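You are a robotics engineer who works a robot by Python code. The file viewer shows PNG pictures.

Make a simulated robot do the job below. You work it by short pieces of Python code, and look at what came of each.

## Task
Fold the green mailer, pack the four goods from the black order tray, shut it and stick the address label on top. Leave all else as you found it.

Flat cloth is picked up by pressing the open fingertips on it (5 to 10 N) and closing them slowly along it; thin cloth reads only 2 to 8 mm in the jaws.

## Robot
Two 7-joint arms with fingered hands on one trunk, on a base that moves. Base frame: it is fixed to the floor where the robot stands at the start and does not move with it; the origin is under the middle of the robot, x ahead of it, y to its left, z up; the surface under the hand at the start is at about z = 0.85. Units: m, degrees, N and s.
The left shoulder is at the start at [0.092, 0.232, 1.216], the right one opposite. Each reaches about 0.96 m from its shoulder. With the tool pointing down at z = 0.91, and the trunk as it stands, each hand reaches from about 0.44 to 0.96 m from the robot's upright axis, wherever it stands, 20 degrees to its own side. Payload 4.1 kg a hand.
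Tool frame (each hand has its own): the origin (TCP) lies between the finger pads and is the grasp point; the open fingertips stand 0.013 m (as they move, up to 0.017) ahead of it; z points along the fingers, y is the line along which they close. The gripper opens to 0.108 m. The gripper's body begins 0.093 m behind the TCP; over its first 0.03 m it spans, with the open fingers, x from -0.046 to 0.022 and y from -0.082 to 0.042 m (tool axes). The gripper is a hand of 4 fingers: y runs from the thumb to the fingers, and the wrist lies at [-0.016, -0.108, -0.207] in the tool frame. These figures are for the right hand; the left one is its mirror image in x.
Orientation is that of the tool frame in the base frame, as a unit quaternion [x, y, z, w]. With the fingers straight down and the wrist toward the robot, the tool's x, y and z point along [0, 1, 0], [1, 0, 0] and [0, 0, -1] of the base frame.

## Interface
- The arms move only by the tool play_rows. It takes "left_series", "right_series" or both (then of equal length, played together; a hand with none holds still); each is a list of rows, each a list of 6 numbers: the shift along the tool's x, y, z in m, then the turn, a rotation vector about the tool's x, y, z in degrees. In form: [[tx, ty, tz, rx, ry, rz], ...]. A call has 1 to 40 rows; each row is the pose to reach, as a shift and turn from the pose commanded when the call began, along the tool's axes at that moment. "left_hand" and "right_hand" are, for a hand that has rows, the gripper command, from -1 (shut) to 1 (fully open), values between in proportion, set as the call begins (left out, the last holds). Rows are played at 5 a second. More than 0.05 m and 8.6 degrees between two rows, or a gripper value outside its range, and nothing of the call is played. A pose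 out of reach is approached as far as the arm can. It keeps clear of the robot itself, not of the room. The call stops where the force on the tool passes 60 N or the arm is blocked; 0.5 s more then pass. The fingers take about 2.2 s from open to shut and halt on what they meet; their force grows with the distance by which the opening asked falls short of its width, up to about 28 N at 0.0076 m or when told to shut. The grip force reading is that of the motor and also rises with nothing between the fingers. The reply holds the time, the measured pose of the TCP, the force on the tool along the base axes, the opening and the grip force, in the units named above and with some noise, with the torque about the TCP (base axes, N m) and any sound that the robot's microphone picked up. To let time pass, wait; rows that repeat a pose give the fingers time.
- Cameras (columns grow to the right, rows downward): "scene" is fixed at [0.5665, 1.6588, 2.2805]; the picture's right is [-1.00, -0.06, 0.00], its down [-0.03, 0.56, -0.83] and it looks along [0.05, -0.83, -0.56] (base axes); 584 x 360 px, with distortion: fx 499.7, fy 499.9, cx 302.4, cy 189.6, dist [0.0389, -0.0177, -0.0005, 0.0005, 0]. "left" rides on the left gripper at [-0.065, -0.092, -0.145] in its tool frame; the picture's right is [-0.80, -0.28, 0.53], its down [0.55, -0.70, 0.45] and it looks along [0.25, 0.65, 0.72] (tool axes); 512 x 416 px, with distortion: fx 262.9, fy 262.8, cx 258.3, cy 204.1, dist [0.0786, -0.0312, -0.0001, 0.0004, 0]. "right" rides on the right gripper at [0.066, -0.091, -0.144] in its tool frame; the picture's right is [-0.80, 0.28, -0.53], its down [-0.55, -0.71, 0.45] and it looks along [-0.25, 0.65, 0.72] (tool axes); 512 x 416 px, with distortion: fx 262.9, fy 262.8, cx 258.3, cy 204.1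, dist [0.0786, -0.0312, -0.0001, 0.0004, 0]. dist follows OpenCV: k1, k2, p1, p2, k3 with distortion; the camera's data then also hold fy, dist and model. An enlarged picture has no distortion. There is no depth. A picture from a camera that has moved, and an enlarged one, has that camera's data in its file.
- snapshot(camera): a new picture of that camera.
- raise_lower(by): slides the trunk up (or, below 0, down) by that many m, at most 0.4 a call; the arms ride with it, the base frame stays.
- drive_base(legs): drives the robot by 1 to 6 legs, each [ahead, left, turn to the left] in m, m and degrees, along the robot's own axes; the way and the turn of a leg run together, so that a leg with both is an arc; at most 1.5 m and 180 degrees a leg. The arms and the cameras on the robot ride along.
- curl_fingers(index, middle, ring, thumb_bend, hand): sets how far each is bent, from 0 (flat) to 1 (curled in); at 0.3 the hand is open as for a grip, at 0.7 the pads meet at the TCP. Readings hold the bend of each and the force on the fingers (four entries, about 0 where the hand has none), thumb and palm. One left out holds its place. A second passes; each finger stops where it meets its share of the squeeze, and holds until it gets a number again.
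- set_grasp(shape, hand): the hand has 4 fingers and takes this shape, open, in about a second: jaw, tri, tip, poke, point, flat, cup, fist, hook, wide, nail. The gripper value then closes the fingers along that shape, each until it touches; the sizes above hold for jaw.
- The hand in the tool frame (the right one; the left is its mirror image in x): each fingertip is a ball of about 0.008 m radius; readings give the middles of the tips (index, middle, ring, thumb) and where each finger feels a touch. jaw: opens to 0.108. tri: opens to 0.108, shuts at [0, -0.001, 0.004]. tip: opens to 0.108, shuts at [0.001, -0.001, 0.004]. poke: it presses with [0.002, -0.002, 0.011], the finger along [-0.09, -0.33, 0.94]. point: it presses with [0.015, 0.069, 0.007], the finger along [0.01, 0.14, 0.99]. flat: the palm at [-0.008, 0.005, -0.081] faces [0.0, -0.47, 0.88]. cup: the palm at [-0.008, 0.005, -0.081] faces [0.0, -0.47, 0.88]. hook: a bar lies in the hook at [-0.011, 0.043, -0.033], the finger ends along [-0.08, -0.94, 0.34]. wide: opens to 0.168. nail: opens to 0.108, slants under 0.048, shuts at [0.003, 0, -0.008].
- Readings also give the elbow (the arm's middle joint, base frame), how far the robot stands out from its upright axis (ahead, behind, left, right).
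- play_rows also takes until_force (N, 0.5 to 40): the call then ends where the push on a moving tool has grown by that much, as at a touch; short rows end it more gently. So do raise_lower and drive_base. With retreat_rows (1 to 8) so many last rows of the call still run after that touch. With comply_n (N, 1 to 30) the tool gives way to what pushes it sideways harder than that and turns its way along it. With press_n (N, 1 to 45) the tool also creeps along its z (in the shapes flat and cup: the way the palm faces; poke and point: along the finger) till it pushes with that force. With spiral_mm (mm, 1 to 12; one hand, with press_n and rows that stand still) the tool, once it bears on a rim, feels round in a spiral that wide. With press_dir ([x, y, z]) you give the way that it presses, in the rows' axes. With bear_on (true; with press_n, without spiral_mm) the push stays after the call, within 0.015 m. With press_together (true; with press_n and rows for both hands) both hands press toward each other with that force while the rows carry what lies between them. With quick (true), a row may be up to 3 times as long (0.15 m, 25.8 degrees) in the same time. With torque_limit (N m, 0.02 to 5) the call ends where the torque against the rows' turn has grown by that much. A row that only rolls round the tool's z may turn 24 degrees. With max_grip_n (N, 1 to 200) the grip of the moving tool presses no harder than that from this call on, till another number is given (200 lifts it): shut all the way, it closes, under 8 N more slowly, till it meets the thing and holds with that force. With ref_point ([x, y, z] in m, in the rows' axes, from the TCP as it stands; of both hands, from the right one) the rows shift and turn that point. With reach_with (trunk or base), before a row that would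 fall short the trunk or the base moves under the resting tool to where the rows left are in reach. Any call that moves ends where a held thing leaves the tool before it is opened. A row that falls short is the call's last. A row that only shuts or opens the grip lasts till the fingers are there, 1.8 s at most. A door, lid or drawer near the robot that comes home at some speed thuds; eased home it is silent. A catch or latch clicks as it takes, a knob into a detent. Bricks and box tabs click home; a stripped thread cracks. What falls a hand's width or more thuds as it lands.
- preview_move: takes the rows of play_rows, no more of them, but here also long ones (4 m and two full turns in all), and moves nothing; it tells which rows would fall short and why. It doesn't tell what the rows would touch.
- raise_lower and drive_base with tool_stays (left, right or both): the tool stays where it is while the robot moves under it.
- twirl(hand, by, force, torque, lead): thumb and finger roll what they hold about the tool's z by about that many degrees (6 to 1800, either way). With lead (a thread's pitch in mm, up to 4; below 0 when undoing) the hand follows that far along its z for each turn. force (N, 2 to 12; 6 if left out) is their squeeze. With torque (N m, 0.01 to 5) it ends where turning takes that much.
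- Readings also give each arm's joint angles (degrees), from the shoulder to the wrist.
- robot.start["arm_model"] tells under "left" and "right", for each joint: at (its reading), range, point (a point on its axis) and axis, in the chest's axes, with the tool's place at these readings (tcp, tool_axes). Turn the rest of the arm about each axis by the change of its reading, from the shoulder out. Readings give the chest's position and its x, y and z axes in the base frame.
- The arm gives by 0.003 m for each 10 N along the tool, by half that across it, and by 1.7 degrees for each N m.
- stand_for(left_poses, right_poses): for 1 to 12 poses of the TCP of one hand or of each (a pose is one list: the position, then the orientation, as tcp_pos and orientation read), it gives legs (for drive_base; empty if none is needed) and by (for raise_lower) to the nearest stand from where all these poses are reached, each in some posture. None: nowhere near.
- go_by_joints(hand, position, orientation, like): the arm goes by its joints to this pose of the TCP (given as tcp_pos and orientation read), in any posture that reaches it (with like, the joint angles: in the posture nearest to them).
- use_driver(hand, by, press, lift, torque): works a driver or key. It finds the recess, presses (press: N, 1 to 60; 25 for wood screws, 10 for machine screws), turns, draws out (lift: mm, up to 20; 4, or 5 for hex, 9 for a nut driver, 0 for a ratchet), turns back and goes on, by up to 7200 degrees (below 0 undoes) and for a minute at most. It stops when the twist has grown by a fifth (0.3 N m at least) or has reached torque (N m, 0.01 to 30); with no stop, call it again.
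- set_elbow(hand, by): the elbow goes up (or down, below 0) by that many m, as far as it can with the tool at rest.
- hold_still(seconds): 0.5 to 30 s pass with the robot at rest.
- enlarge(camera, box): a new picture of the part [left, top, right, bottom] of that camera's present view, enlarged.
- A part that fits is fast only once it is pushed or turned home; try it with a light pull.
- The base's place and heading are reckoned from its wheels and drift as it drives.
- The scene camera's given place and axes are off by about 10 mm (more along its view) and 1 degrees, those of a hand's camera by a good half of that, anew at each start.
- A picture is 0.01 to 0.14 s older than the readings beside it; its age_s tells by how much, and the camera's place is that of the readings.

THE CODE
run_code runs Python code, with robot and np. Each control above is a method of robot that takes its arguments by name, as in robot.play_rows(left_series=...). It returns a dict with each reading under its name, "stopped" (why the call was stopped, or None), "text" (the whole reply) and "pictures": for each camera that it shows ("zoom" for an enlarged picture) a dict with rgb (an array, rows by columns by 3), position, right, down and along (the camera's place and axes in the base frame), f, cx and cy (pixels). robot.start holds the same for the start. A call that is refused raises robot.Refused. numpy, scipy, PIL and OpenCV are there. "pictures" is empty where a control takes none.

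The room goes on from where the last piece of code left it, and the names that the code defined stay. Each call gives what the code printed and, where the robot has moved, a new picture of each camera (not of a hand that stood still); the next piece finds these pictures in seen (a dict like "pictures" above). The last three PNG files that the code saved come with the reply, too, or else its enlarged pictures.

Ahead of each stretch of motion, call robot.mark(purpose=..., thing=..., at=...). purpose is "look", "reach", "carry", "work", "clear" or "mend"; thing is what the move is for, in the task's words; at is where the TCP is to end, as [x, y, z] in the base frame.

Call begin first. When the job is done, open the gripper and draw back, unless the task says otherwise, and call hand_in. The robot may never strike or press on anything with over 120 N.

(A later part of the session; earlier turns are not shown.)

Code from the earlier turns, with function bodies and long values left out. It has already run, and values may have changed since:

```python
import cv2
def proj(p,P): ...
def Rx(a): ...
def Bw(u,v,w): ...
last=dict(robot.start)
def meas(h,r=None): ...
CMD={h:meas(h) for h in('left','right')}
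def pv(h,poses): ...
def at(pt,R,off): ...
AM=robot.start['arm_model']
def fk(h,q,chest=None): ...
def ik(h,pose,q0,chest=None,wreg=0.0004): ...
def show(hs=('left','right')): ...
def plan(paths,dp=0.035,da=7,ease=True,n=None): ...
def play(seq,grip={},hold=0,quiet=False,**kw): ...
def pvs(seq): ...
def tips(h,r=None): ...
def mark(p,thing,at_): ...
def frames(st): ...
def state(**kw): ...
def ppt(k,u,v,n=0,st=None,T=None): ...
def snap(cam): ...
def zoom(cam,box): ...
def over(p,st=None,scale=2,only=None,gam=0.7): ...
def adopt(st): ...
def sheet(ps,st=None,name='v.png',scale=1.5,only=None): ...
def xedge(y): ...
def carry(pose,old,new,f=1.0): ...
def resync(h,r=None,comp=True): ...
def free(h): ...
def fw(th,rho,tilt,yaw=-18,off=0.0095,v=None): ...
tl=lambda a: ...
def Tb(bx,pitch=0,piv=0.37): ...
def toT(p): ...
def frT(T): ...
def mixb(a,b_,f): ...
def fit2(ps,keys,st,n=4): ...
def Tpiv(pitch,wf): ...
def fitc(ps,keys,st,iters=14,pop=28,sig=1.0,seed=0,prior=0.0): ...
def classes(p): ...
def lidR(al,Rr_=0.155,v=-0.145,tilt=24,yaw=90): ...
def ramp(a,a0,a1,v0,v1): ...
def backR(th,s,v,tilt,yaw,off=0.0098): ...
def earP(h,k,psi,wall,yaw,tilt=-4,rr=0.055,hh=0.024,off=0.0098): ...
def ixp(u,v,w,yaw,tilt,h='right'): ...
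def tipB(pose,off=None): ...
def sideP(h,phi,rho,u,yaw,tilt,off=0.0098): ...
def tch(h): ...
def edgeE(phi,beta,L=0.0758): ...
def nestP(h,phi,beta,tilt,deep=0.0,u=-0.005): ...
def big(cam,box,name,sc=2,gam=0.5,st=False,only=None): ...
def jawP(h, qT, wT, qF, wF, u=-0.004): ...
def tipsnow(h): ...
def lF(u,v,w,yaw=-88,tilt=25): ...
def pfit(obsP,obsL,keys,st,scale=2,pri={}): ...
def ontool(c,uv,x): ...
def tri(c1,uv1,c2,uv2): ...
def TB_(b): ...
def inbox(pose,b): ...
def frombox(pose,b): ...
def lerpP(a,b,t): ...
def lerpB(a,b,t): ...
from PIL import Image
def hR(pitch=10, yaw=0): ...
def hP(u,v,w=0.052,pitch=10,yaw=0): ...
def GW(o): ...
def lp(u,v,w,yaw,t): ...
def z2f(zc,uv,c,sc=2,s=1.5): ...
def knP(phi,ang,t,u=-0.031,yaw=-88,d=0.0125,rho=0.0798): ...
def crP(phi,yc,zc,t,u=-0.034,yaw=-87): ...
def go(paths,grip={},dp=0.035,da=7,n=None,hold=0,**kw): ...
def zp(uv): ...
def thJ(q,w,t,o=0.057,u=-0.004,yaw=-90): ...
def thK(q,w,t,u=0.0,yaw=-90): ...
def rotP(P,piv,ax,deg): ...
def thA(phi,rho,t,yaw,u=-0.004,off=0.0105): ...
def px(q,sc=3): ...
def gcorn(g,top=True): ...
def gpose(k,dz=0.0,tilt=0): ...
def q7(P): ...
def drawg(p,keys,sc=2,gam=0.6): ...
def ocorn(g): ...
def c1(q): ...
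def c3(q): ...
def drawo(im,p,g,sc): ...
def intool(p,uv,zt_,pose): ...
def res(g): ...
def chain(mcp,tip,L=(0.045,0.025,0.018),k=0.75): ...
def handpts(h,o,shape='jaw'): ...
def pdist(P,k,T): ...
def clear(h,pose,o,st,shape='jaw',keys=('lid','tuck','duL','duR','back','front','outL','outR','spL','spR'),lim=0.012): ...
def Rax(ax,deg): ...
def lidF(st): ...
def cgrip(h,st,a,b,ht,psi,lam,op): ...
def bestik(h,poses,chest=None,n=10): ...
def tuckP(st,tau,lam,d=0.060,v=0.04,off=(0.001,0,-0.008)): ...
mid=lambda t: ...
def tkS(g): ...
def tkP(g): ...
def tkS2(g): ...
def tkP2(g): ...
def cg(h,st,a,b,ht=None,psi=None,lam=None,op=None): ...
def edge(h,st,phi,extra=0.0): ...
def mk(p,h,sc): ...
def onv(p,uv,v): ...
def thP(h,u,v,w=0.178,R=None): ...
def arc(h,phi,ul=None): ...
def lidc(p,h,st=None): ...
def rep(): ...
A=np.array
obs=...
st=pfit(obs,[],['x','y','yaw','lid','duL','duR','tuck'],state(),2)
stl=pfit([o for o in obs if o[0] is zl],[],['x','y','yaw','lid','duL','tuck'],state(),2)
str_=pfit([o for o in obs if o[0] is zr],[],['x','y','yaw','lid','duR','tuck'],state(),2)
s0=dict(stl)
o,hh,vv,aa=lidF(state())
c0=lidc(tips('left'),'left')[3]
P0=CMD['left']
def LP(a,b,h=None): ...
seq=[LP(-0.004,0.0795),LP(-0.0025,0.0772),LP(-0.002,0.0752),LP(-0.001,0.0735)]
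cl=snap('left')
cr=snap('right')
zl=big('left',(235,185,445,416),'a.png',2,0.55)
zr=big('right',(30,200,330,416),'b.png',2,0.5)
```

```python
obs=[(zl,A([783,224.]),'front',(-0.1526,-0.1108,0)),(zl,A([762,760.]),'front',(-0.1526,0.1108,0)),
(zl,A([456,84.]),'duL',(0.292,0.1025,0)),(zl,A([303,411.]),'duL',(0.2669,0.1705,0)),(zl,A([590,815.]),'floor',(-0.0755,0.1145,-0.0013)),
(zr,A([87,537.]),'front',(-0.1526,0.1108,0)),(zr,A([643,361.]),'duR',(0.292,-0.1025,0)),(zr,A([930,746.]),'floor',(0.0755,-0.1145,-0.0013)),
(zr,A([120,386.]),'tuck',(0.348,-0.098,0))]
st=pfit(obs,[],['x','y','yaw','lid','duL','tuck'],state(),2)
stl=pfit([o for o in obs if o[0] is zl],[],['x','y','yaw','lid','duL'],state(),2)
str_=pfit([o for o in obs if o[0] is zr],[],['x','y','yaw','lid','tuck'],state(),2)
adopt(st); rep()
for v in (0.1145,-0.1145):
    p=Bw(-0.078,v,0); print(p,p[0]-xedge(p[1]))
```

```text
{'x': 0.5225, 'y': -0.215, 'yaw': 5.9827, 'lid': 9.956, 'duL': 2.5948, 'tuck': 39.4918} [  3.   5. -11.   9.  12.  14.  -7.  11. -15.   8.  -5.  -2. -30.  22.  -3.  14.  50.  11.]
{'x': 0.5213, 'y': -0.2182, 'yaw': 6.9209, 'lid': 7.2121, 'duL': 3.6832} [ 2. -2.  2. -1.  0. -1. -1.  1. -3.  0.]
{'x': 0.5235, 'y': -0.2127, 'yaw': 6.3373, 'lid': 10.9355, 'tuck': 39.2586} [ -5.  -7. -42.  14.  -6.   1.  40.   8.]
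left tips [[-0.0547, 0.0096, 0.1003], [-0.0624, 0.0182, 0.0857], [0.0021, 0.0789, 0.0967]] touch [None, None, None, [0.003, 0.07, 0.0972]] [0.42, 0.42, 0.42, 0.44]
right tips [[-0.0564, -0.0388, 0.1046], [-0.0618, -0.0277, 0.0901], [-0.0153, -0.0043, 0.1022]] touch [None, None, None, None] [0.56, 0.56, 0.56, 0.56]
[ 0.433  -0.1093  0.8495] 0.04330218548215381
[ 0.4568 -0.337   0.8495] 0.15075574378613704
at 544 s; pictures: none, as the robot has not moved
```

```python
print(lidc(tips('left'),'left',stl)[3], lidc(np.array(last['left_touch'][3])@meas('left')[1].T+meas('left')[0],'left',stl))
s1=dict(st); 
for k in ('x','y','yaw','lid','duL'): s1[k]=(st[k]+stl[k])/2
adopt(s1); rep()
def pinchL(st,ph,s=0.029,ht=0.107,lam=55,dn=0):
    o,hh,vv,aa=lidF(st); c,sn=np.cos(np.radians(ph)),np.sin(np.radians(ph))
    sd=vv*c+aa*sn; n=aa*c-vv*sn; y=-n; z=-sd*np.cos(np.radians(lam))-hh*np.sin(np.radians(lam))
    R=np.c_[np.cross(y,z),y,z]
    return at(o+vv*0.1025+sd*s+hh*ht+n*dn,R,[0,0,0.004])
for lam in (45,55,62):
    print('lam',lam)
    for ph in (3,30,60,90,105):
        print(ph,{k:v for k,v in clear('left',pinchL(state(),ph,lam=lam),0.003,state(duL=ph)).items() if 'duL' not in k})
    ps=[pinchL(state(),ph,lam=lam) for ph in range(3,112,6)]
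    print(pv('left',ps)[:600])
print(last['left_joints'] if 'left_joints' in last else [k for k in last])
```

```text
[0.0022 0.0807 0.0963] [[0.0033 0.0719 0.0967]]
left tips [[-0.054, 0.0101, 0.1014], [-0.0621, 0.0186, 0.087], [0.0021, 0.0798, 0.0964]] touch [None, None, None, [0.0032, 0.071, 0.0969]] [0.42, 0.42, 0.42, 0.44]
right tips [[-0.0541, -0.0393, 0.1059], [-0.0598, -0.0281, 0.0915], [-0.0128, -0.0051, 0.1025]] touch [None, None, None, None] [0.56, 0.56, 0.56, 0.56]
lam 45
3 {}
30 {}
60 {}
90 {}
105 {}
left hand would fall short: row 10, 11, 12, 13, 14, 15, 16, 17, 18, 19 (row 10: the arm would meet the robot's body; short by 0.005 m and 8.0 degrees; another posture of the arm reaches the last pose; with reach_with the robot looks for a place from which the rows are in reach)
left fingertips at the last pose, as now bent (base frame): [[0.544, -0.076, 1.038], [0.533, -0.082, 1.024], [0.519, -0.088, 1.013], [0.576, -0.159, 1.031]]
lam 55
3 {}
30 {}
60 {}
90 {}
105 {'palm/tuck': 11.9, 'th/tuck': 5.7}
left hand would fall short: row 8, 9, 10, 11, 12, 13, 14, 15, 16, 17, 18, 19 (row 8: joint 6, 7 at its end (1 is at the shoulder); short by 0.002 m and 3.0 degrees; another posture of the arm reaches the last pose; with reach_with the robot looks for a place from which the rows are in reach)
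left fingertips at the last pose, as now bent (base frame): [[0.545, -0.075, 1.037], [0.532, -0.083, 1.025], [0.516, -0.089, 1.017], [0.575, -0.159, 1.031]]
lam 62
3 {}
30 {}
60 {}
90 {'palm/tuck': 8.5, 'th/tuck': 6.4}
105 {'palm/tuck': 1.0, 'th/tuck': -5.6}
left hand would fall short: row 9, 10, 11, 12, 13, 14, 15, 16, 17, 18, 19 (row 9: joint 6, 7 at its end (1 is at the shoulder); short by 0.005 m and 7.0 degrees; another posture of the arm reaches the last pose; with reach_with the robot looks for a place from which the rows are in reach)
left fingertips at the last pose, as now bent (base frame): [[0.545, -0.075, 1.036], [0.531, -0.083, 1.026], [0.515, -0.089, 1.02], [0.575, -0.159, 1.032]]
['stopped', 'text', 'time', 'left_tcp_pos', 'left_orientation', 'left_force', 'left_moment', 'left_grip_width', 'left_finger_force', 'left_shape', 'left_bend', 'left_finger forces', 'left_fingertips', 'left_touch', 'left_joint angles', 'left_elbow', 'right_tcp_pos', 'right_orientation', 'right_force', 'right_moment', 'right_grip_width', 'right_finger_force', 'right_shape', 'right_bend', 'right_finger forces', 'right_fingertips', 'right_joint angles', 'right_elbow', "left joints allow a turn about the tool's z of", 'trunk travel left (down, up)', 'robot x, y, heading', 'stands out', 'chest position', 'chest axes', 'pictures']
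at 544 s; pictures: scene
```

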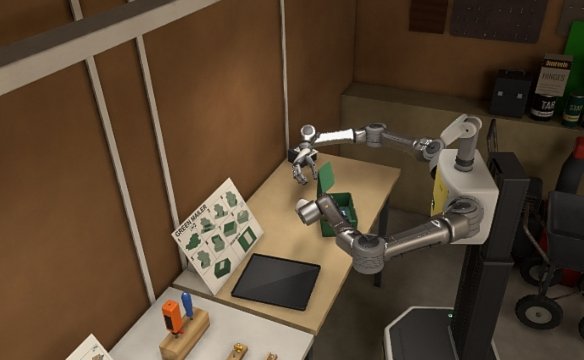

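```python
print(np.array(AM['left']['range']).T); print(last['left_joint angles'],last['left_elbow'],last['chest position'],last['stands out'],last['trunk travel left (down, up)'])
print(last['right_joint angles'],last['right_elbow'])
def pinchL(st,ph,s=0.029,ht=0.107,lam=55,dn=0,tx=0):
    o,hh,vv,aa=lidF(st); c,sn=np.cos(np.radians(ph)),np.sin(np.radians(ph))
    sd=vv*c+aa*sn; n=aa*c-vv*sn; y=-n; z=-sd*np.cos(np.radians(lam))-hh*np.sin(np.radians(lam))
    R=np.c_[np.cross(y,z),y,z]@Rx(tx)
    return at(o+vv*0.1025+sd*s+hh*ht+n*dn,R,[0,0,0.004])
np.set_printoptions(linewidth=200,suppress=True)
for lam in (40,55):
  for tx in (0,15,-15):
    q=np.array(last['left_joint angles']); print('lam',lam,'tx',tx)
    for ph in range(3,112,6):
        q,ep,ea=ik('left',pinchL(state(),ph,lam=lam,tx=tx),q)
        if ph in (3,45,75,105): print('  ',ph,q.round(0),round(ep*1000,1),round(ea,1),np.round(fk('left',q)[2],2).tolist() if tx==0 and ph==105 else '')
```

```text
[[ -66.  -23. -147.    2. -164. -115. -172.]
 [ 170.  147.  147.  144.  164.  115.  172.]]
[79.7, 49.2, -73.9, 103.6, 112.9, -31.0, 35.5] [0.427, 0.4213, 1.2073] [0.0066, -0.0009, 1.1855] [0.735, 0.289, 0.485, 0.607] [-0.697, 0.243]
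[54.5, 64.5, -51.6, 63.5, -40.8, 75.2, 157.9] [0.3259, -0.533, 1.1324]
lam 40 tx 0
   3 [ 141.   12. -147.  125.  164.   51.   66.] 5.6 7.5 
   45 [ 170.  -23. -147.  115.  164.    4.  144.] 17.7 21.9 
   75 [ 170.  -23. -140.  100.  155.  -39.  172.] 21.1 17.6 
   105 [ 160.  -23. -143.   81.  164.  -67.  172.] 34.3 24.1 [[0.07, 0.17, 1.19], [0.08, 0.23, 1.23], [0.11, 0.13, 1.28], [0.2, -0.1, 1.39], [0.27, -0.16, 1.34], [0.47, -0.23, 1.23], [0.48, -0.19, 1.2]]
lam 40 tx 15
   3 [ 134.   27. -137.  121.  164.   32.   51.] 0.1 0.0 
   45 [ 170.  -20. -147.  123.  164.   21.  138.] 18.3 15.2 
   75 [ 170.  -23. -143.  108.  155.  -17.  172.] 26.9 15.9 
   105 [ 168.  -23. -141.   92.  164.  -48.  172.] 27.7 21.4 
lam 40 tx -15
   3 [ 43.  21. -57. 127.  -9. -86. 113.] 0.0 0.0 
   45 [  39.  -10.  -57.  104.  -49. -115.  116.] 0.0 0.0 
   75 [  35.  -23.  -49.   84.  -70. -115.  127.] 18.4 9.8 
   105 [  34.  -23.  -46.   76.  -76. -115.  140.] 58.7 31.4 
lam 55 tx 0
   3 [ 66.  35. -66. 128.  27. -85. 121.] 0.0 0.0 
   45 [  86.   23.  -82.  125.   42. -115.  172.] 5.8 3.1 
   75 [  94.   17.  -79.  106.   62. -115.  172.] 49.0 24.2 
   105 [ 155.  -23. -143.   74.  164.  -75.  172.] 17.8 12.9 [[0.07, 0.17, 1.19], [0.08, 0.23, 1.22], [0.12, 0.13, 1.28], [0.23, -0.09, 1.38], [0.3, -0.16, 1.33], [0.49, -0.25, 1.22], [0.5, -0.21, 1.18]]
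lam 55 tx 15
   3 [ 74.  42. -67. 124.  49. -69. 116.] 0.0 0.0 
   45 [  75.   26.  -70.  128.   38. -110.  162.] 0.0 0.0 
   75 [  74.   20.  -67.  119.   39. -115.  172.] 31.8 16.4 
   105 [  35.  -23.  -45.   93.  -50. -115.  142.] 40.4 22.1 
lam 55 tx -15
   3 [ 62.  27. -69. 128.   6. -98. 121.] 0.0 0.0 
   45 [  95.   21.  -89.  119.   47. -115.  172.] 23.1 12.0 
   75 [ 161.  -23. -137.   89.  149.  -64.  172.] 12.8 8.7 
   105 [ 145.  -23. -144.   62.  161.  -93.  172.] 26.9 16.4
at 544 s; pictures: none, as the robot has not moved
```

```python
obsP=[o_ for o_ in obs if not (o_[2]=='tuck')]+[(zr,A([603,320.]),'tuck',(0.3015,-0.098,0))]
obsL=[(zr,A([350,352.]),'tuck',((0.2987,-0.098,0),(0.348,-0.098,0))),(zr,A([250,372.]),'tuck',((0.2987,-0.098,0),(0.348,-0.098,0))),(zr,A([632,800.]),'duR',((0.292,-0.1025,0),(0.2669,-0.1705,0)))]
st=pfit(obsP,obsL,['x','y','yaw','lid','duL','tuck','duR'],state(),2)
str_=pfit([o for o in obsP if o[0] is zr],obsL,['x','y','yaw','lid','tuck','duR'],state(),2)
cl=snap('left'); cr=snap('right')
z1=zoom('right',(100,180,340,380))
im=over(z1,str_,2,None,0.5); q=proj(z1,tips('right')[3])[0]; cv2.drawMarker(im,(int(q[0]*2),int(q[1]*2)),(255,255,0),cv2.MARKER_CROSS,25,2)
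z2=zoom('left',(270,80,470,240)); im2=over(z2,str_,1.7,None,0.5); q=proj(z2,tips('right')[3])[0]; cv2.drawMarker(im2,(int(q[0]*1.7),int(q[1]*1.7)),(255,255,0),cv2.MARKER_CROSS,25,2)
Image.fromarray(im).save('a.png'); Image.fromarray(im2).save('b.png')
for s in (st,str_,stl): print(lidc(tips('right'),'right',s)[[0,3]].tolist(), ppt('tuck',0.2987+0.016,-0.098,0,s))
```

```text
{'x': 0.5231, 'y': -0.2171, 'yaw': 6.7768, 'lid': 8.2112, 'duL': 3.9376, 'tuck': 42.8021, 'duR': 49.1589} [ -1.  -2.  -6.  -2.   0.   2.  -3.   5. -10.  -0.  -7.   7.   5.  -4.   4.  11.  -7.  -1.  -3.   2.   0.]
{'x': 0.5252, 'y': -0.2164, 'yaw': 6.5933, 'lid': 8.9912, 'tuck': 42.1426, 'duR': 49.3102} [-0. -0.  4. -5.  7.  5. -9. -1. -3.  2.  0.]
[[-0.0519, -0.0392, 0.1064], [-0.0105, -0.0052, 0.1027]] [ 0.5971 -0.307   1.0847]
[[-0.0514, -0.0391, 0.1058], [-0.01, -0.005, 0.1027]] [ 0.5969 -0.3067  1.0845]
[[-0.0518, -0.0397, 0.1072], [-0.0104, -0.0059, 0.1028]] [ 0.5986 -0.3075  1.0853]
at 544 s; pictures: a.png, b.png
```

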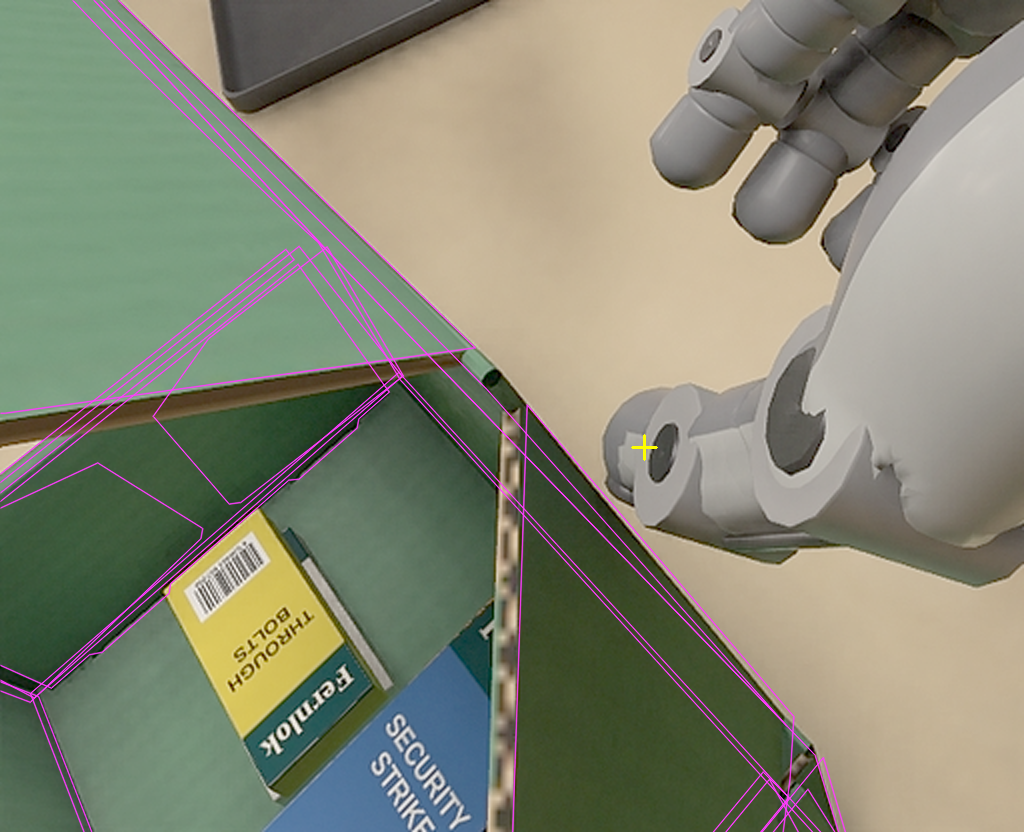

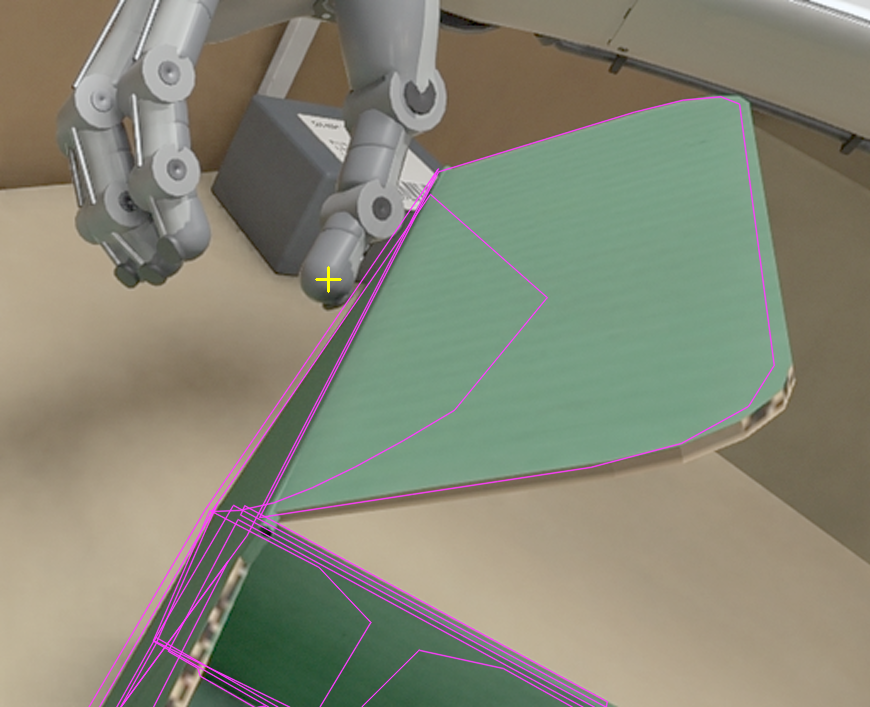

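```python
adopt(st)
o,hh,vv,aa=lidF(state())
def TP(h,w):   # pose that puts the measured thumb centre at world point w, hand not turned
    return (CMD[h][0]+(np.asarray(w)-tips(h)[3]),CMD[h][1])
def LW(h,a,b,ht,st=None):
    o,hh,vv,aa=lidF(st or state()); return o+aa*a+hh*ht+vv*(0.1025+b)*(1 if h=='left' else -1)
tgt=ppt('tuck',0.2987+0.017,-0.098-0.0095,0.0003,state())
print(lidc(tgt,'right'))
wp=[TP('right',LW('right',-0.011,0.002,0.13)),TP('right',LW('right',-0.002,0.008,0.153)),TP('right',tgt)]
for p in wp: print(clear('right',p,0.038,state()))
seq=plan({'right':wp},dp=0.014); print(len(seq['right']),pvs(seq))
mark('reach','edge of the mailer tuck, as a stop for the left dust flap',wp[-1][0])
r=play(seq,hold=1); rep()
z1=zoom('right',(160,220,340,360))
im=over(z1,state(),1.8,None,0.5); q=proj(z1,tips('right')[3])[0]; cv2.drawMarker(im,(int(q[0]*1.8),int(q[1]*1.8)),(255,255,0),cv2.MARKER_CROSS,25,2)
z2=zoom('left',(320,60,430,150)); im2=over(z2,state(),1.8,None,0.5); q=proj(z2,tips('right')[3])[0]; cv2.drawMarker(im2,(int(q[0]*1.8),int(q[1]*1.8)),(255,255,0),cv2.MARKER_CROSS,25,2)
Image.fromarray(np.hstack([im,im2])).save('a.png')
```

```text
[[0.0118 0.005  0.1575]]
{'thT/lid': 4.6, 'thT/duR': 4.9}
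{'thT/lid': 3.9, 'thT/tuck': 7.7, 'thT/duR': 8.6}
{'thT/lid': 8.3, 'thT/tuck': 3.8}
7 ['every row is in reach']
t 545.6 stopped: None
right B [ 0.0853 -0.0936  0.2377] err [-1.4312  1.1474 -0.0513] F [0.9, -0.7, 0.5] M [0.02, 0.01, 0.0] w 0.0388 ff [0.0, 0.1, 0.0, 0.0, 0.0, 0.1]
["right joints allow a turn about the tool's z of: [10.0, -60.0]"]
left tips [[-0.0529, 0.0098, 0.1016], [-0.0611, 0.0182, 0.0873], [0.0033, 0.0799, 0.097]] touch [None, None, None, None] [0.42, 0.42, 0.42, 0.42]
right tips [[-0.0294, -0.0303, 0.1605], [-0.0351, -0.0191, 0.1461], [0.0138, 0.0043, 0.1566]] touch [None, None, None, None] [0.56, 0.56, 0.56, 0.55]
at 546 s; pictures: scene, right, left, a.png
```

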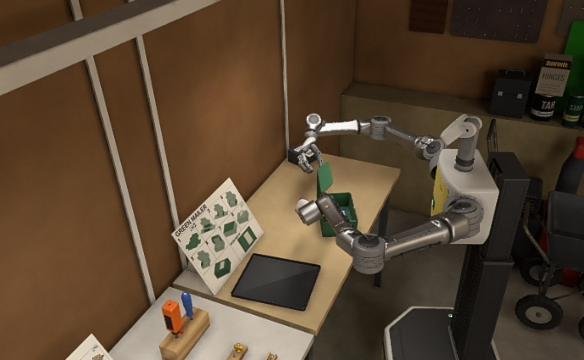

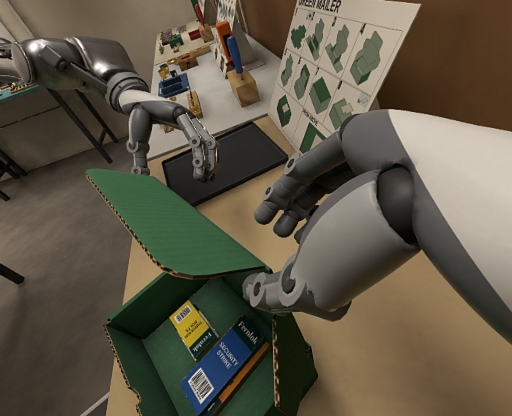

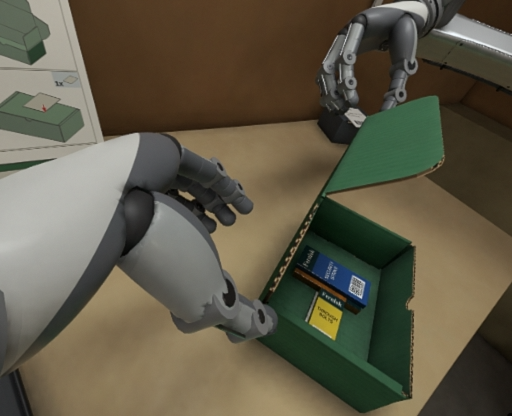

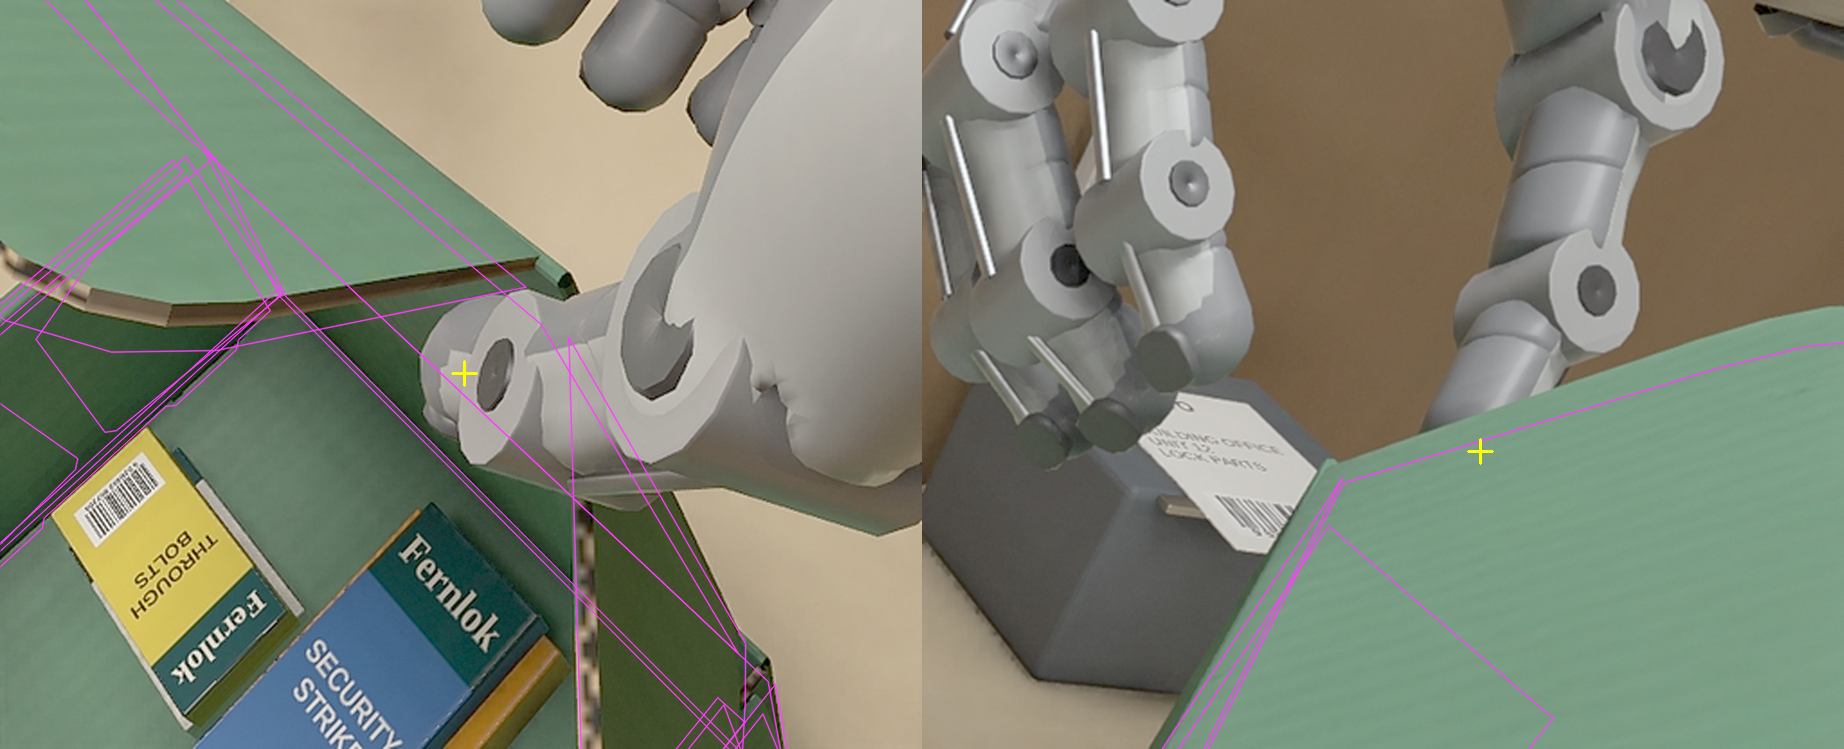

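```python
zl=zoom('left',(235,195,375,350)); Image.fromarray(mk(zl,'left',2.4)).save('a.png')
zl2=zoom('left',(290,80,470,230)); Image.fromarray(over(zl2,False,2.4,None,0.5)).save('b.png')
```

```text
at 546 s; pictures: a.png, b.png
```

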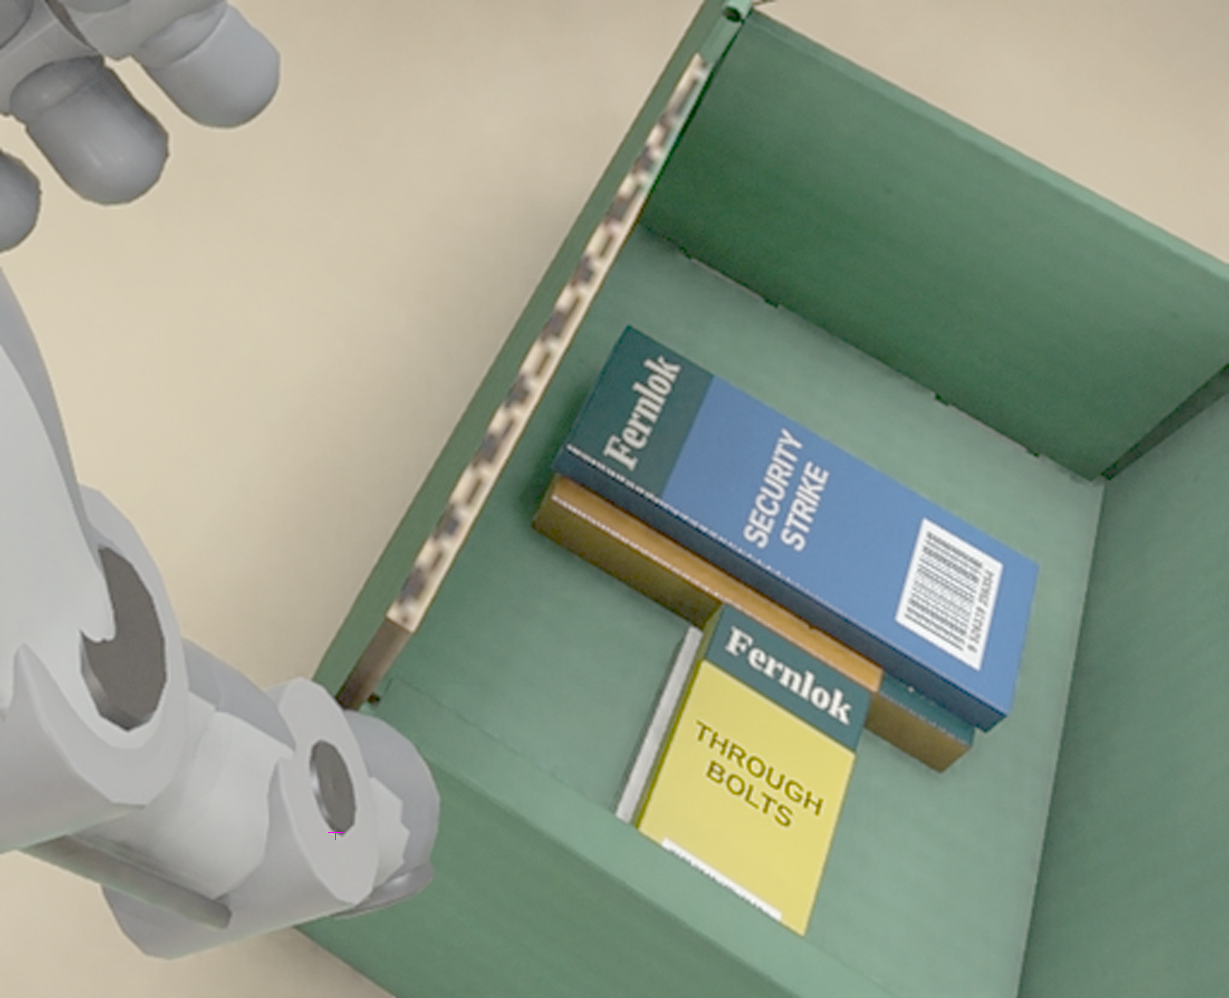

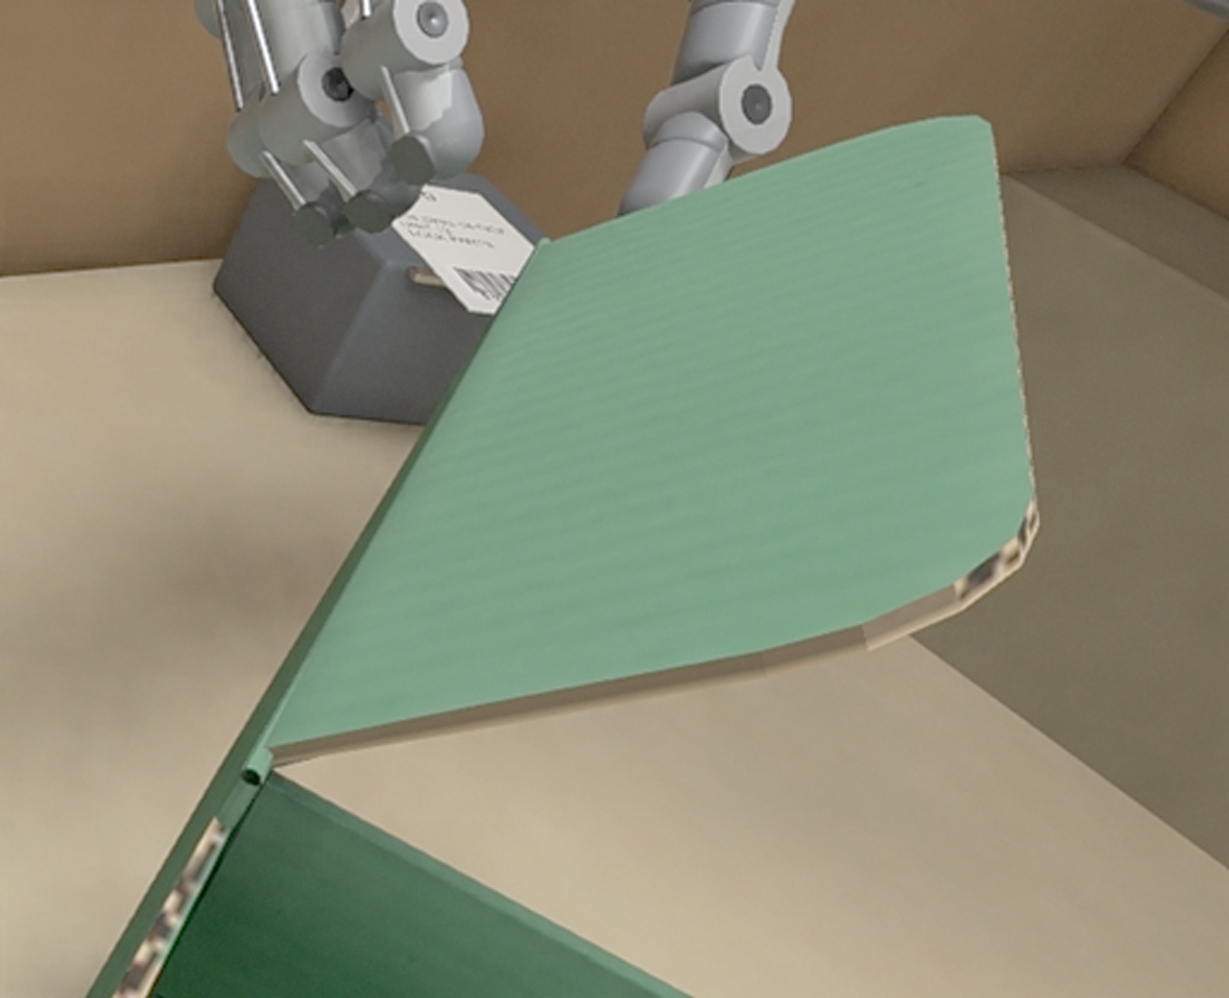

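```python
k=2/2.4; k2=2/1.8
oL=[(zl,A([703,63.])*k,'duL',(0.292,0.1025,0)),(zl,A([399,625.])*k,'duL',(0.2669,0.1705,0)),(zl2,A([272,758.])*k,'tuck',(0.3005,0.098,0)),(zl2,A([866,637.])*k,'tuck',(0.359,0.095,0)),(zl2,A([550,243.])*k,'tuck',(0.3005,-0.098,-0.0013))]
lL=[(zl,A([348,700.])*k,'duL',((0.2669,0.1705,0),(0.2167,0.1705,0))),(zl2,A([800,157.])*k,'tuck',((0.2987,-0.098,-0.0013),(0.348,-0.098,-0.0013)))]
oR=[(z1,A([537,266.])*k2,'tuck',(0.3005,-0.098,0))]; lR=[(z1,A([350,299.])*k2,'tuck',((0.2987,-0.098,0),(0.348,-0.098,0))),(z1,A([270,310.])*k2,'tuck',((0.2987,-0.098,0),(0.348,-0.098,0)))]
sa=pfit(oL,lL,['lid','duL','tuck'],state(**{k_:stl[k_] for k_ in ('x','y','yaw')}),2)
sb=pfit(oR,lR,['lid','tuck'],state(**{k_:str_[k_] for k_ in ('x','y','yaw')}),2)
sc_=pfit(oL+oR,lL+lR,['x','y','lid','duL','tuck'],state(),2,pri={'x':3,'y':3})
def inP(k,w,s): T=frames(s)[k]; return (T[:3,:3].T@(w-T[:3,3])).round(4)
for s in (sa,sb,sc_): print('L in duL',inP('duL',tips('left')[3],s),'R in tuck',inP('tuck',tips('right')[3],s))
```

```text
{'lid': 5.3852, 'duL': 0.8676, 'tuck': 44.4278} [-3.  0. -1. -1. -2.  3.  8. -0. -9. -3. -1. -4.]
{'lid': 6.894, 'tuck': 42.556} [ 2.  3.  1. -1.]
{'x': 0.5229, 'y': -0.2172, 'lid': 6.1151, 'duL': 1.4545, 'tuck': 43.1003} [-5.  2. -2.  3. -3.  5.  7. -2. -8. -1.  4.  5. -0. -4. -1. -2.]
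L in duL [0.2502 0.1832 0.0045] R in tuck [ 0.3201 -0.106   0.0069]
L in duL [0.2505 0.1826 0.0028] R in tuck [ 0.3199 -0.1071  0.0067]
L in duL [0.2504 0.1827 0.0046] R in tuck [ 0.3197 -0.1067  0.0067]
at 546 s; pictures: none, as the robot has not moved
```

```python
adopt(sc_)
o,hh,vv,aa=lidF(state()); nT=frames(state())['tuck'][:3,2]
PL=CMD['left']; PR=CMD['right']
sL=[(PL[0]-aa*da-vv*dv,PL[1]) for da,dv in ((0.004,-0.0005),(0.0072,0),(0.0072,0.002),(0.0068,0.004),(0.006,0.0055))]
sR=[(PR[0]-nT*dn+vv*dv,PR[1]) for dn,dv in ((0.004,-0.001),(0.0067,-0.0005),(0.0067,0.001),(0.0067,0.0025),(0.0067,0.004))]
mark('work','left dust flap of the green mailer',sL[-1][0])
r=play({'left':sL,'right':sR},hold=1); rep()
def two(bl=(235,195,375,350),br=(160,220,340,360),sc=1.8):
    global zl,zr
    zl=zoom('left',bl); zr=zoom('right',br); Image.fromarray(np.hstack([mk(zl,'left',sc),mk(zr,'right',sc)])).save('a.png')
two()
```

```text
t 547.1 stopped: None
left B [0.1103 0.1437 0.1805] err [-1.4907  1.0701 -1.3926] F [0.3, 1.8, 0.3] M [0.02, -0.01, -0.08] w 0.0771 ff [0.0, 0.0, 0.2, 0.0, 1.9, 0.1]
right B [ 0.0914 -0.0909  0.2425] err [-0.2327 -0.0919  0.0816] F [0.0, -0.8, -0.3] M [-0.03, -0.02, 0.01] w 0.039 ff [0.1, 0.1, 0.0, 0.0, 0.7, 0.0]
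["left joints allow a turn about the tool's z of: [100.0, -150.0]", "right joints allow a turn about the tool's z of: [10.0, -60.0]"]
left tips [[-0.0549, 0.0033, 0.1036], [-0.0637, 0.0118, 0.0896], [0.0025, 0.0756, 0.0955]] touch [None, None, None, [0.0026, 0.0682, 0.0969]] [0.42, 0.42, 0.42, 0.41]
right tips [[-0.0296, -0.0331, 0.1661], [-0.0359, -0.0218, 0.152], [0.0134, 0.0015, 0.1606]] touch [None, None, None, [0.0134, -0.0049, 0.159]] [0.56, 0.56, 0.56, 0.55]
at 547 s; pictures: scene, right, left, a.png
```

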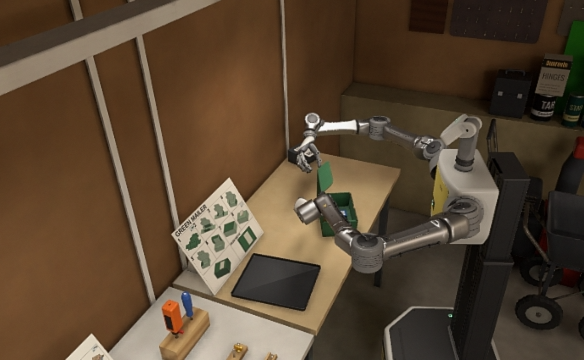

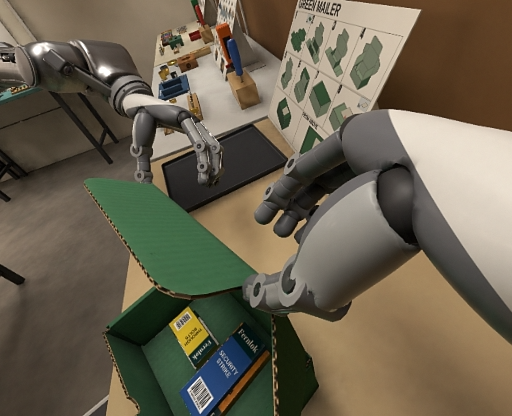

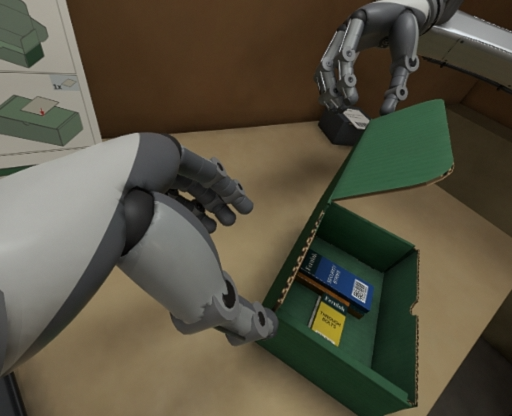

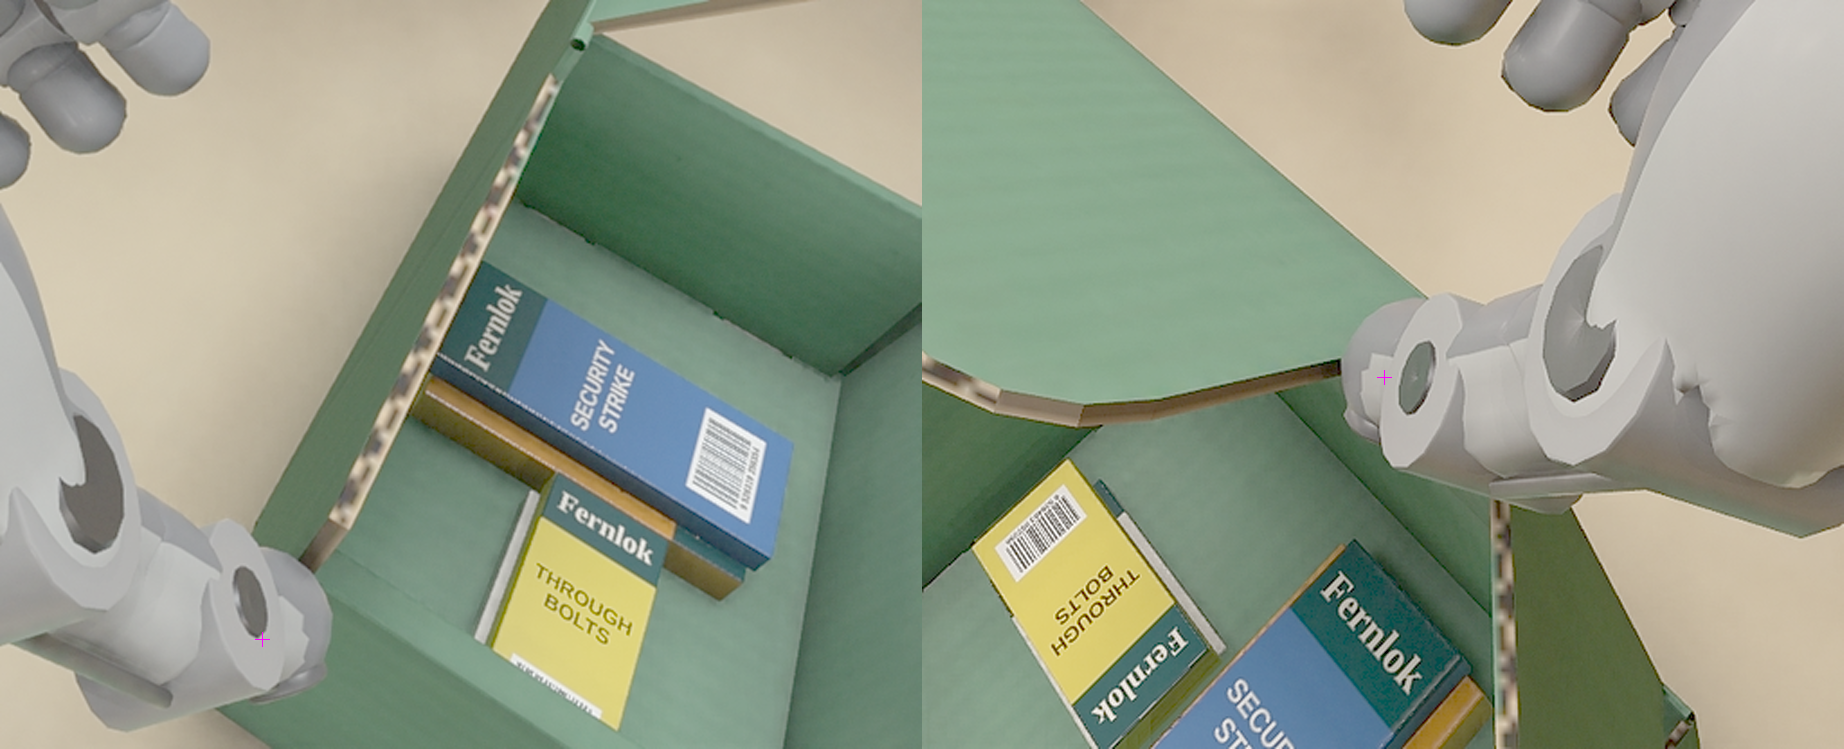

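```python
PL=CMD['left']
sL=[(PL[0]+aa*da-vv*dv,PL[1]) for da,dv in ((0.001,0.002),(0.003,0.004),(0.006,0.006),(0.009,0.0075),(0.012,0.009),(0.015,0.0105))]
r=play({'left':sL},hold=1); rep(); show(['right']); two()
```

```text
t 549.0 stopped: None
left B [0.0963 0.135  0.18  ] err [-0.737   2.9665 -1.6168] F [-1.5, 6.8, 0.7] M [0.08, 0.06, -0.25] w 0.0775 ff [0.0, 0.0, 0.0, 0.1, 7.5, 0.0]
["left joints allow a turn about the tool's z of: [110.0, -150.0]"]
left tips [[-0.0407, -0.0055, 0.1034], [-0.0495, 0.003, 0.0893], [0.0177, 0.0674, 0.0967]] touch [None, None, None, [0.0157, 0.0623, 0.0969]] [0.42, 0.42, 0.42, 0.4]
right tips [[-0.0298, -0.0309, 0.165], [-0.0361, -0.0196, 0.151], [0.0131, 0.0051, 0.16]] touch [None, None, None, [0.0173, -0.0019, 0.156]] [0.56, 0.56, 0.56, 0.55]
right B [ 0.0916 -0.0931  0.2415] err [ 0.2673 -2.2919 -0.9184] F [0.7, -7.2, 0.3] M [-0.02, 0.02, 0.18] w 0.0392 ff [0.0, 0.0, 0.1, 0.1, 8.1, 0.0]
at 549 s; pictures: scene, left, a.png
```

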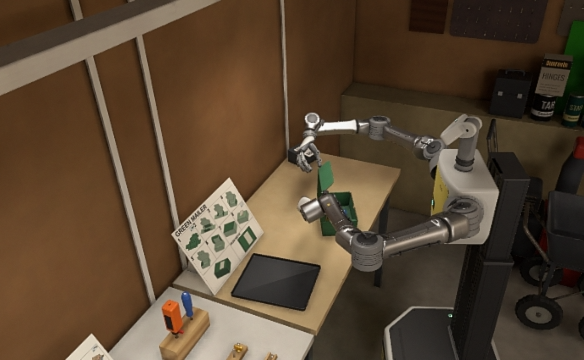

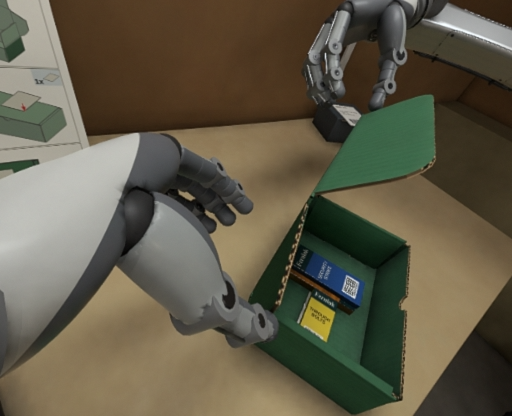

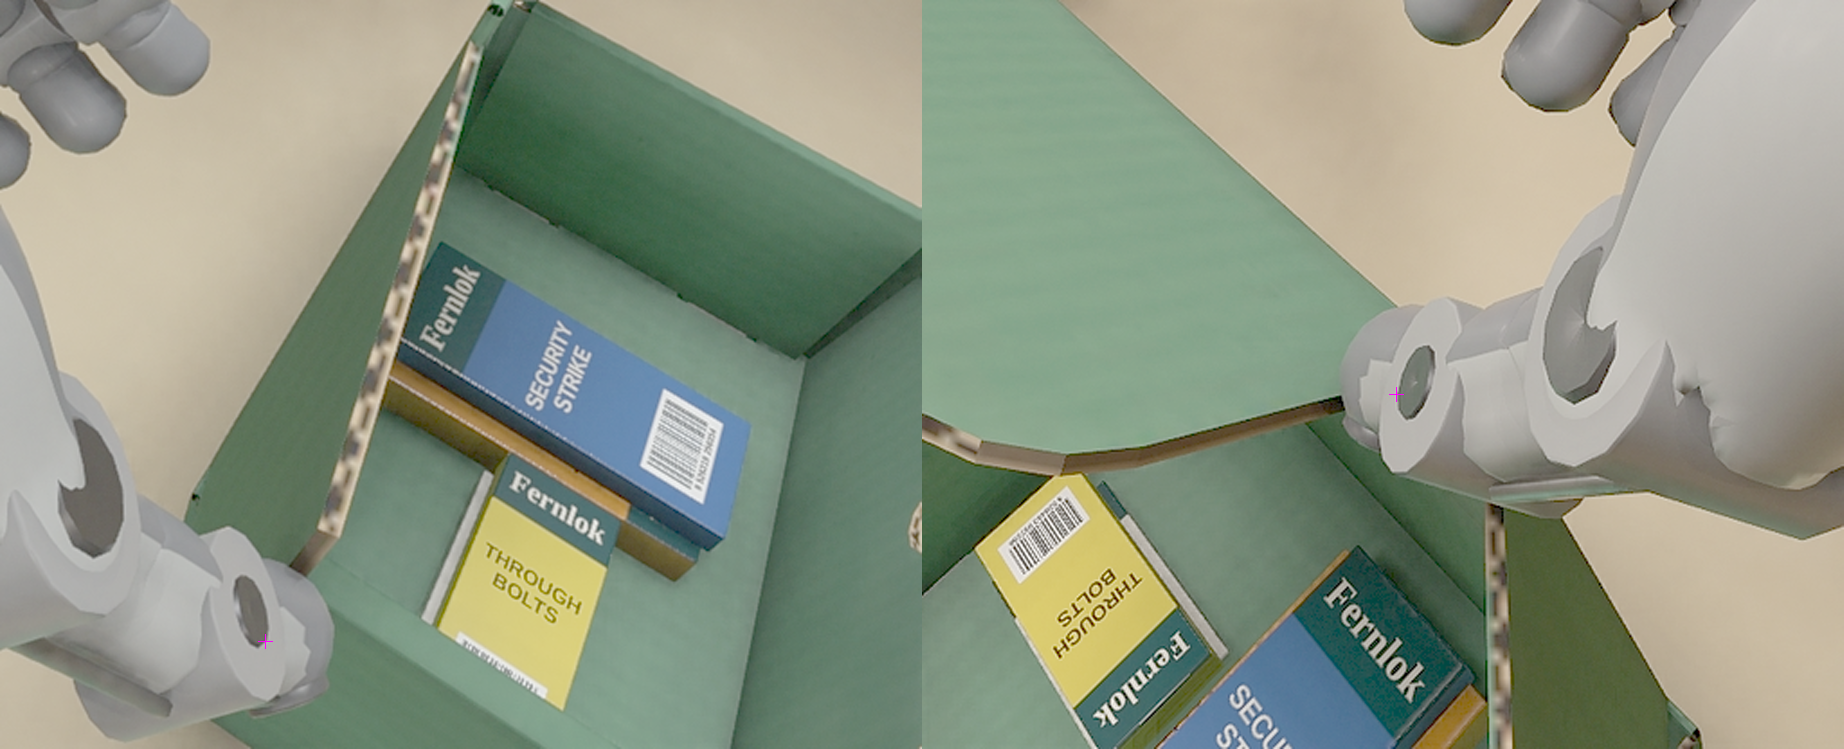

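```python
PL=CMD['left']; a0,b0=0.018,0.0634
def Lp(a,b): return (PL[0]+aa*(a-a0)+vv*(b-b0),PL[1])
s1_=[Lp(*x) for x in ((0.023,0.0622),(0.030,0.0595),(0.037,0.0545),(0.043,0.048),(0.0465,0.0425))]
r=play({'left':s1_}); rep(); show(['right'])
fl=last['left_finger forces'][4]; fr=last['right_finger forces'][4]
if not r['stopped'] and fl>1.2 and fr>0.8:
    s2_=[Lp(*x) for x in ((0.0485,0.036),(0.050,0.028),(0.0505,0.020),(0.0505,0.013),(0.0505,0.008),(0.0505,0.005))]
    r=play({'left':s2_}); rep(); show(['right'])
two((215,150,420,390),(120,200,340,400))
```

```text
t 550.5 stopped: None
left B [0.0695 0.1138 0.1807] err [ 0.9929  2.883  -0.3928] F [0.2, 3.4, 0.5] M [-0.01, 0.0, 0.01] w 0.07 ff [1.5, 0.0, 0.1, 0.0, 2.3, 0.0]
["left joints allow a turn about the tool's z of: [120.0, -160.0]"]
left tips [[-0.0157, -0.0272, 0.1043], [-0.0229, -0.0181, 0.0905], [0.0381, 0.0394, 0.0983]] touch [[-0.0094, -0.0271, 0.1044], None, None, [0.0454, 0.0347, 0.0963]] [0.41, 0.42, 0.42, 0.46]
right tips [[-0.0297, -0.0315, 0.1662], [-0.0359, -0.0203, 0.1521], [0.01, 0.0022, 0.1611]] touch [None, None, None, [0.0151, -0.005, 0.1581]] [0.56, 0.56, 0.56, 0.58]
right B [ 0.0915 -0.0925  0.2426] err [ 0.0673 -1.6919  0.1816] F [0.0, -4.6, 1.6] M [-0.08, 0.08, 0.1] w 0.0352 ff [0.0, 0.1, 0.0, 0.1, 8.1, 0.1]
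t 552.2 stopped: None
left B [0.0656 0.0752 0.1789] err [ 1.2392  1.7929 -2.1192] F [0.6, 1.6, -0.1] M [0.03, 0.0, 0.08] w 0.0689 ff [1.5, 0.1, 0.0, 0.0, 1.9, 0.0]
["left joints allow a turn about the tool's z of: [120.0, -150.0]"]
left tips [[-0.0088, -0.0637, 0.1016], [-0.0158, -0.0533, 0.0888], [0.044, 0.0031, 0.0962]] touch [[-0.0028, -0.0638, 0.1022], None, None, [0.0427, -0.0043, 0.0962]] [0.44, 0.45, 0.48, 0.45]
right tips [[-0.0298, -0.0328, 0.165], [-0.0361, -0.0215, 0.1508], [0.014, 0.0028, 0.1602]] touch [None, None, None, [0.0178, -0.0035, 0.1559]] [0.56, 0.56, 0.56, 0.55]
right B [ 0.0916 -0.0912  0.2414] err [ 0.0673 -0.3919 -1.0184] F [0.5, -3.1, -0.8] M [-0.01, -0.02, 0.06] w 0.0392 ff [0.0, 0.0, 0.1, 0.0, 3.6, 0.0]
at 552 s; pictures: scene, left, a.png
```

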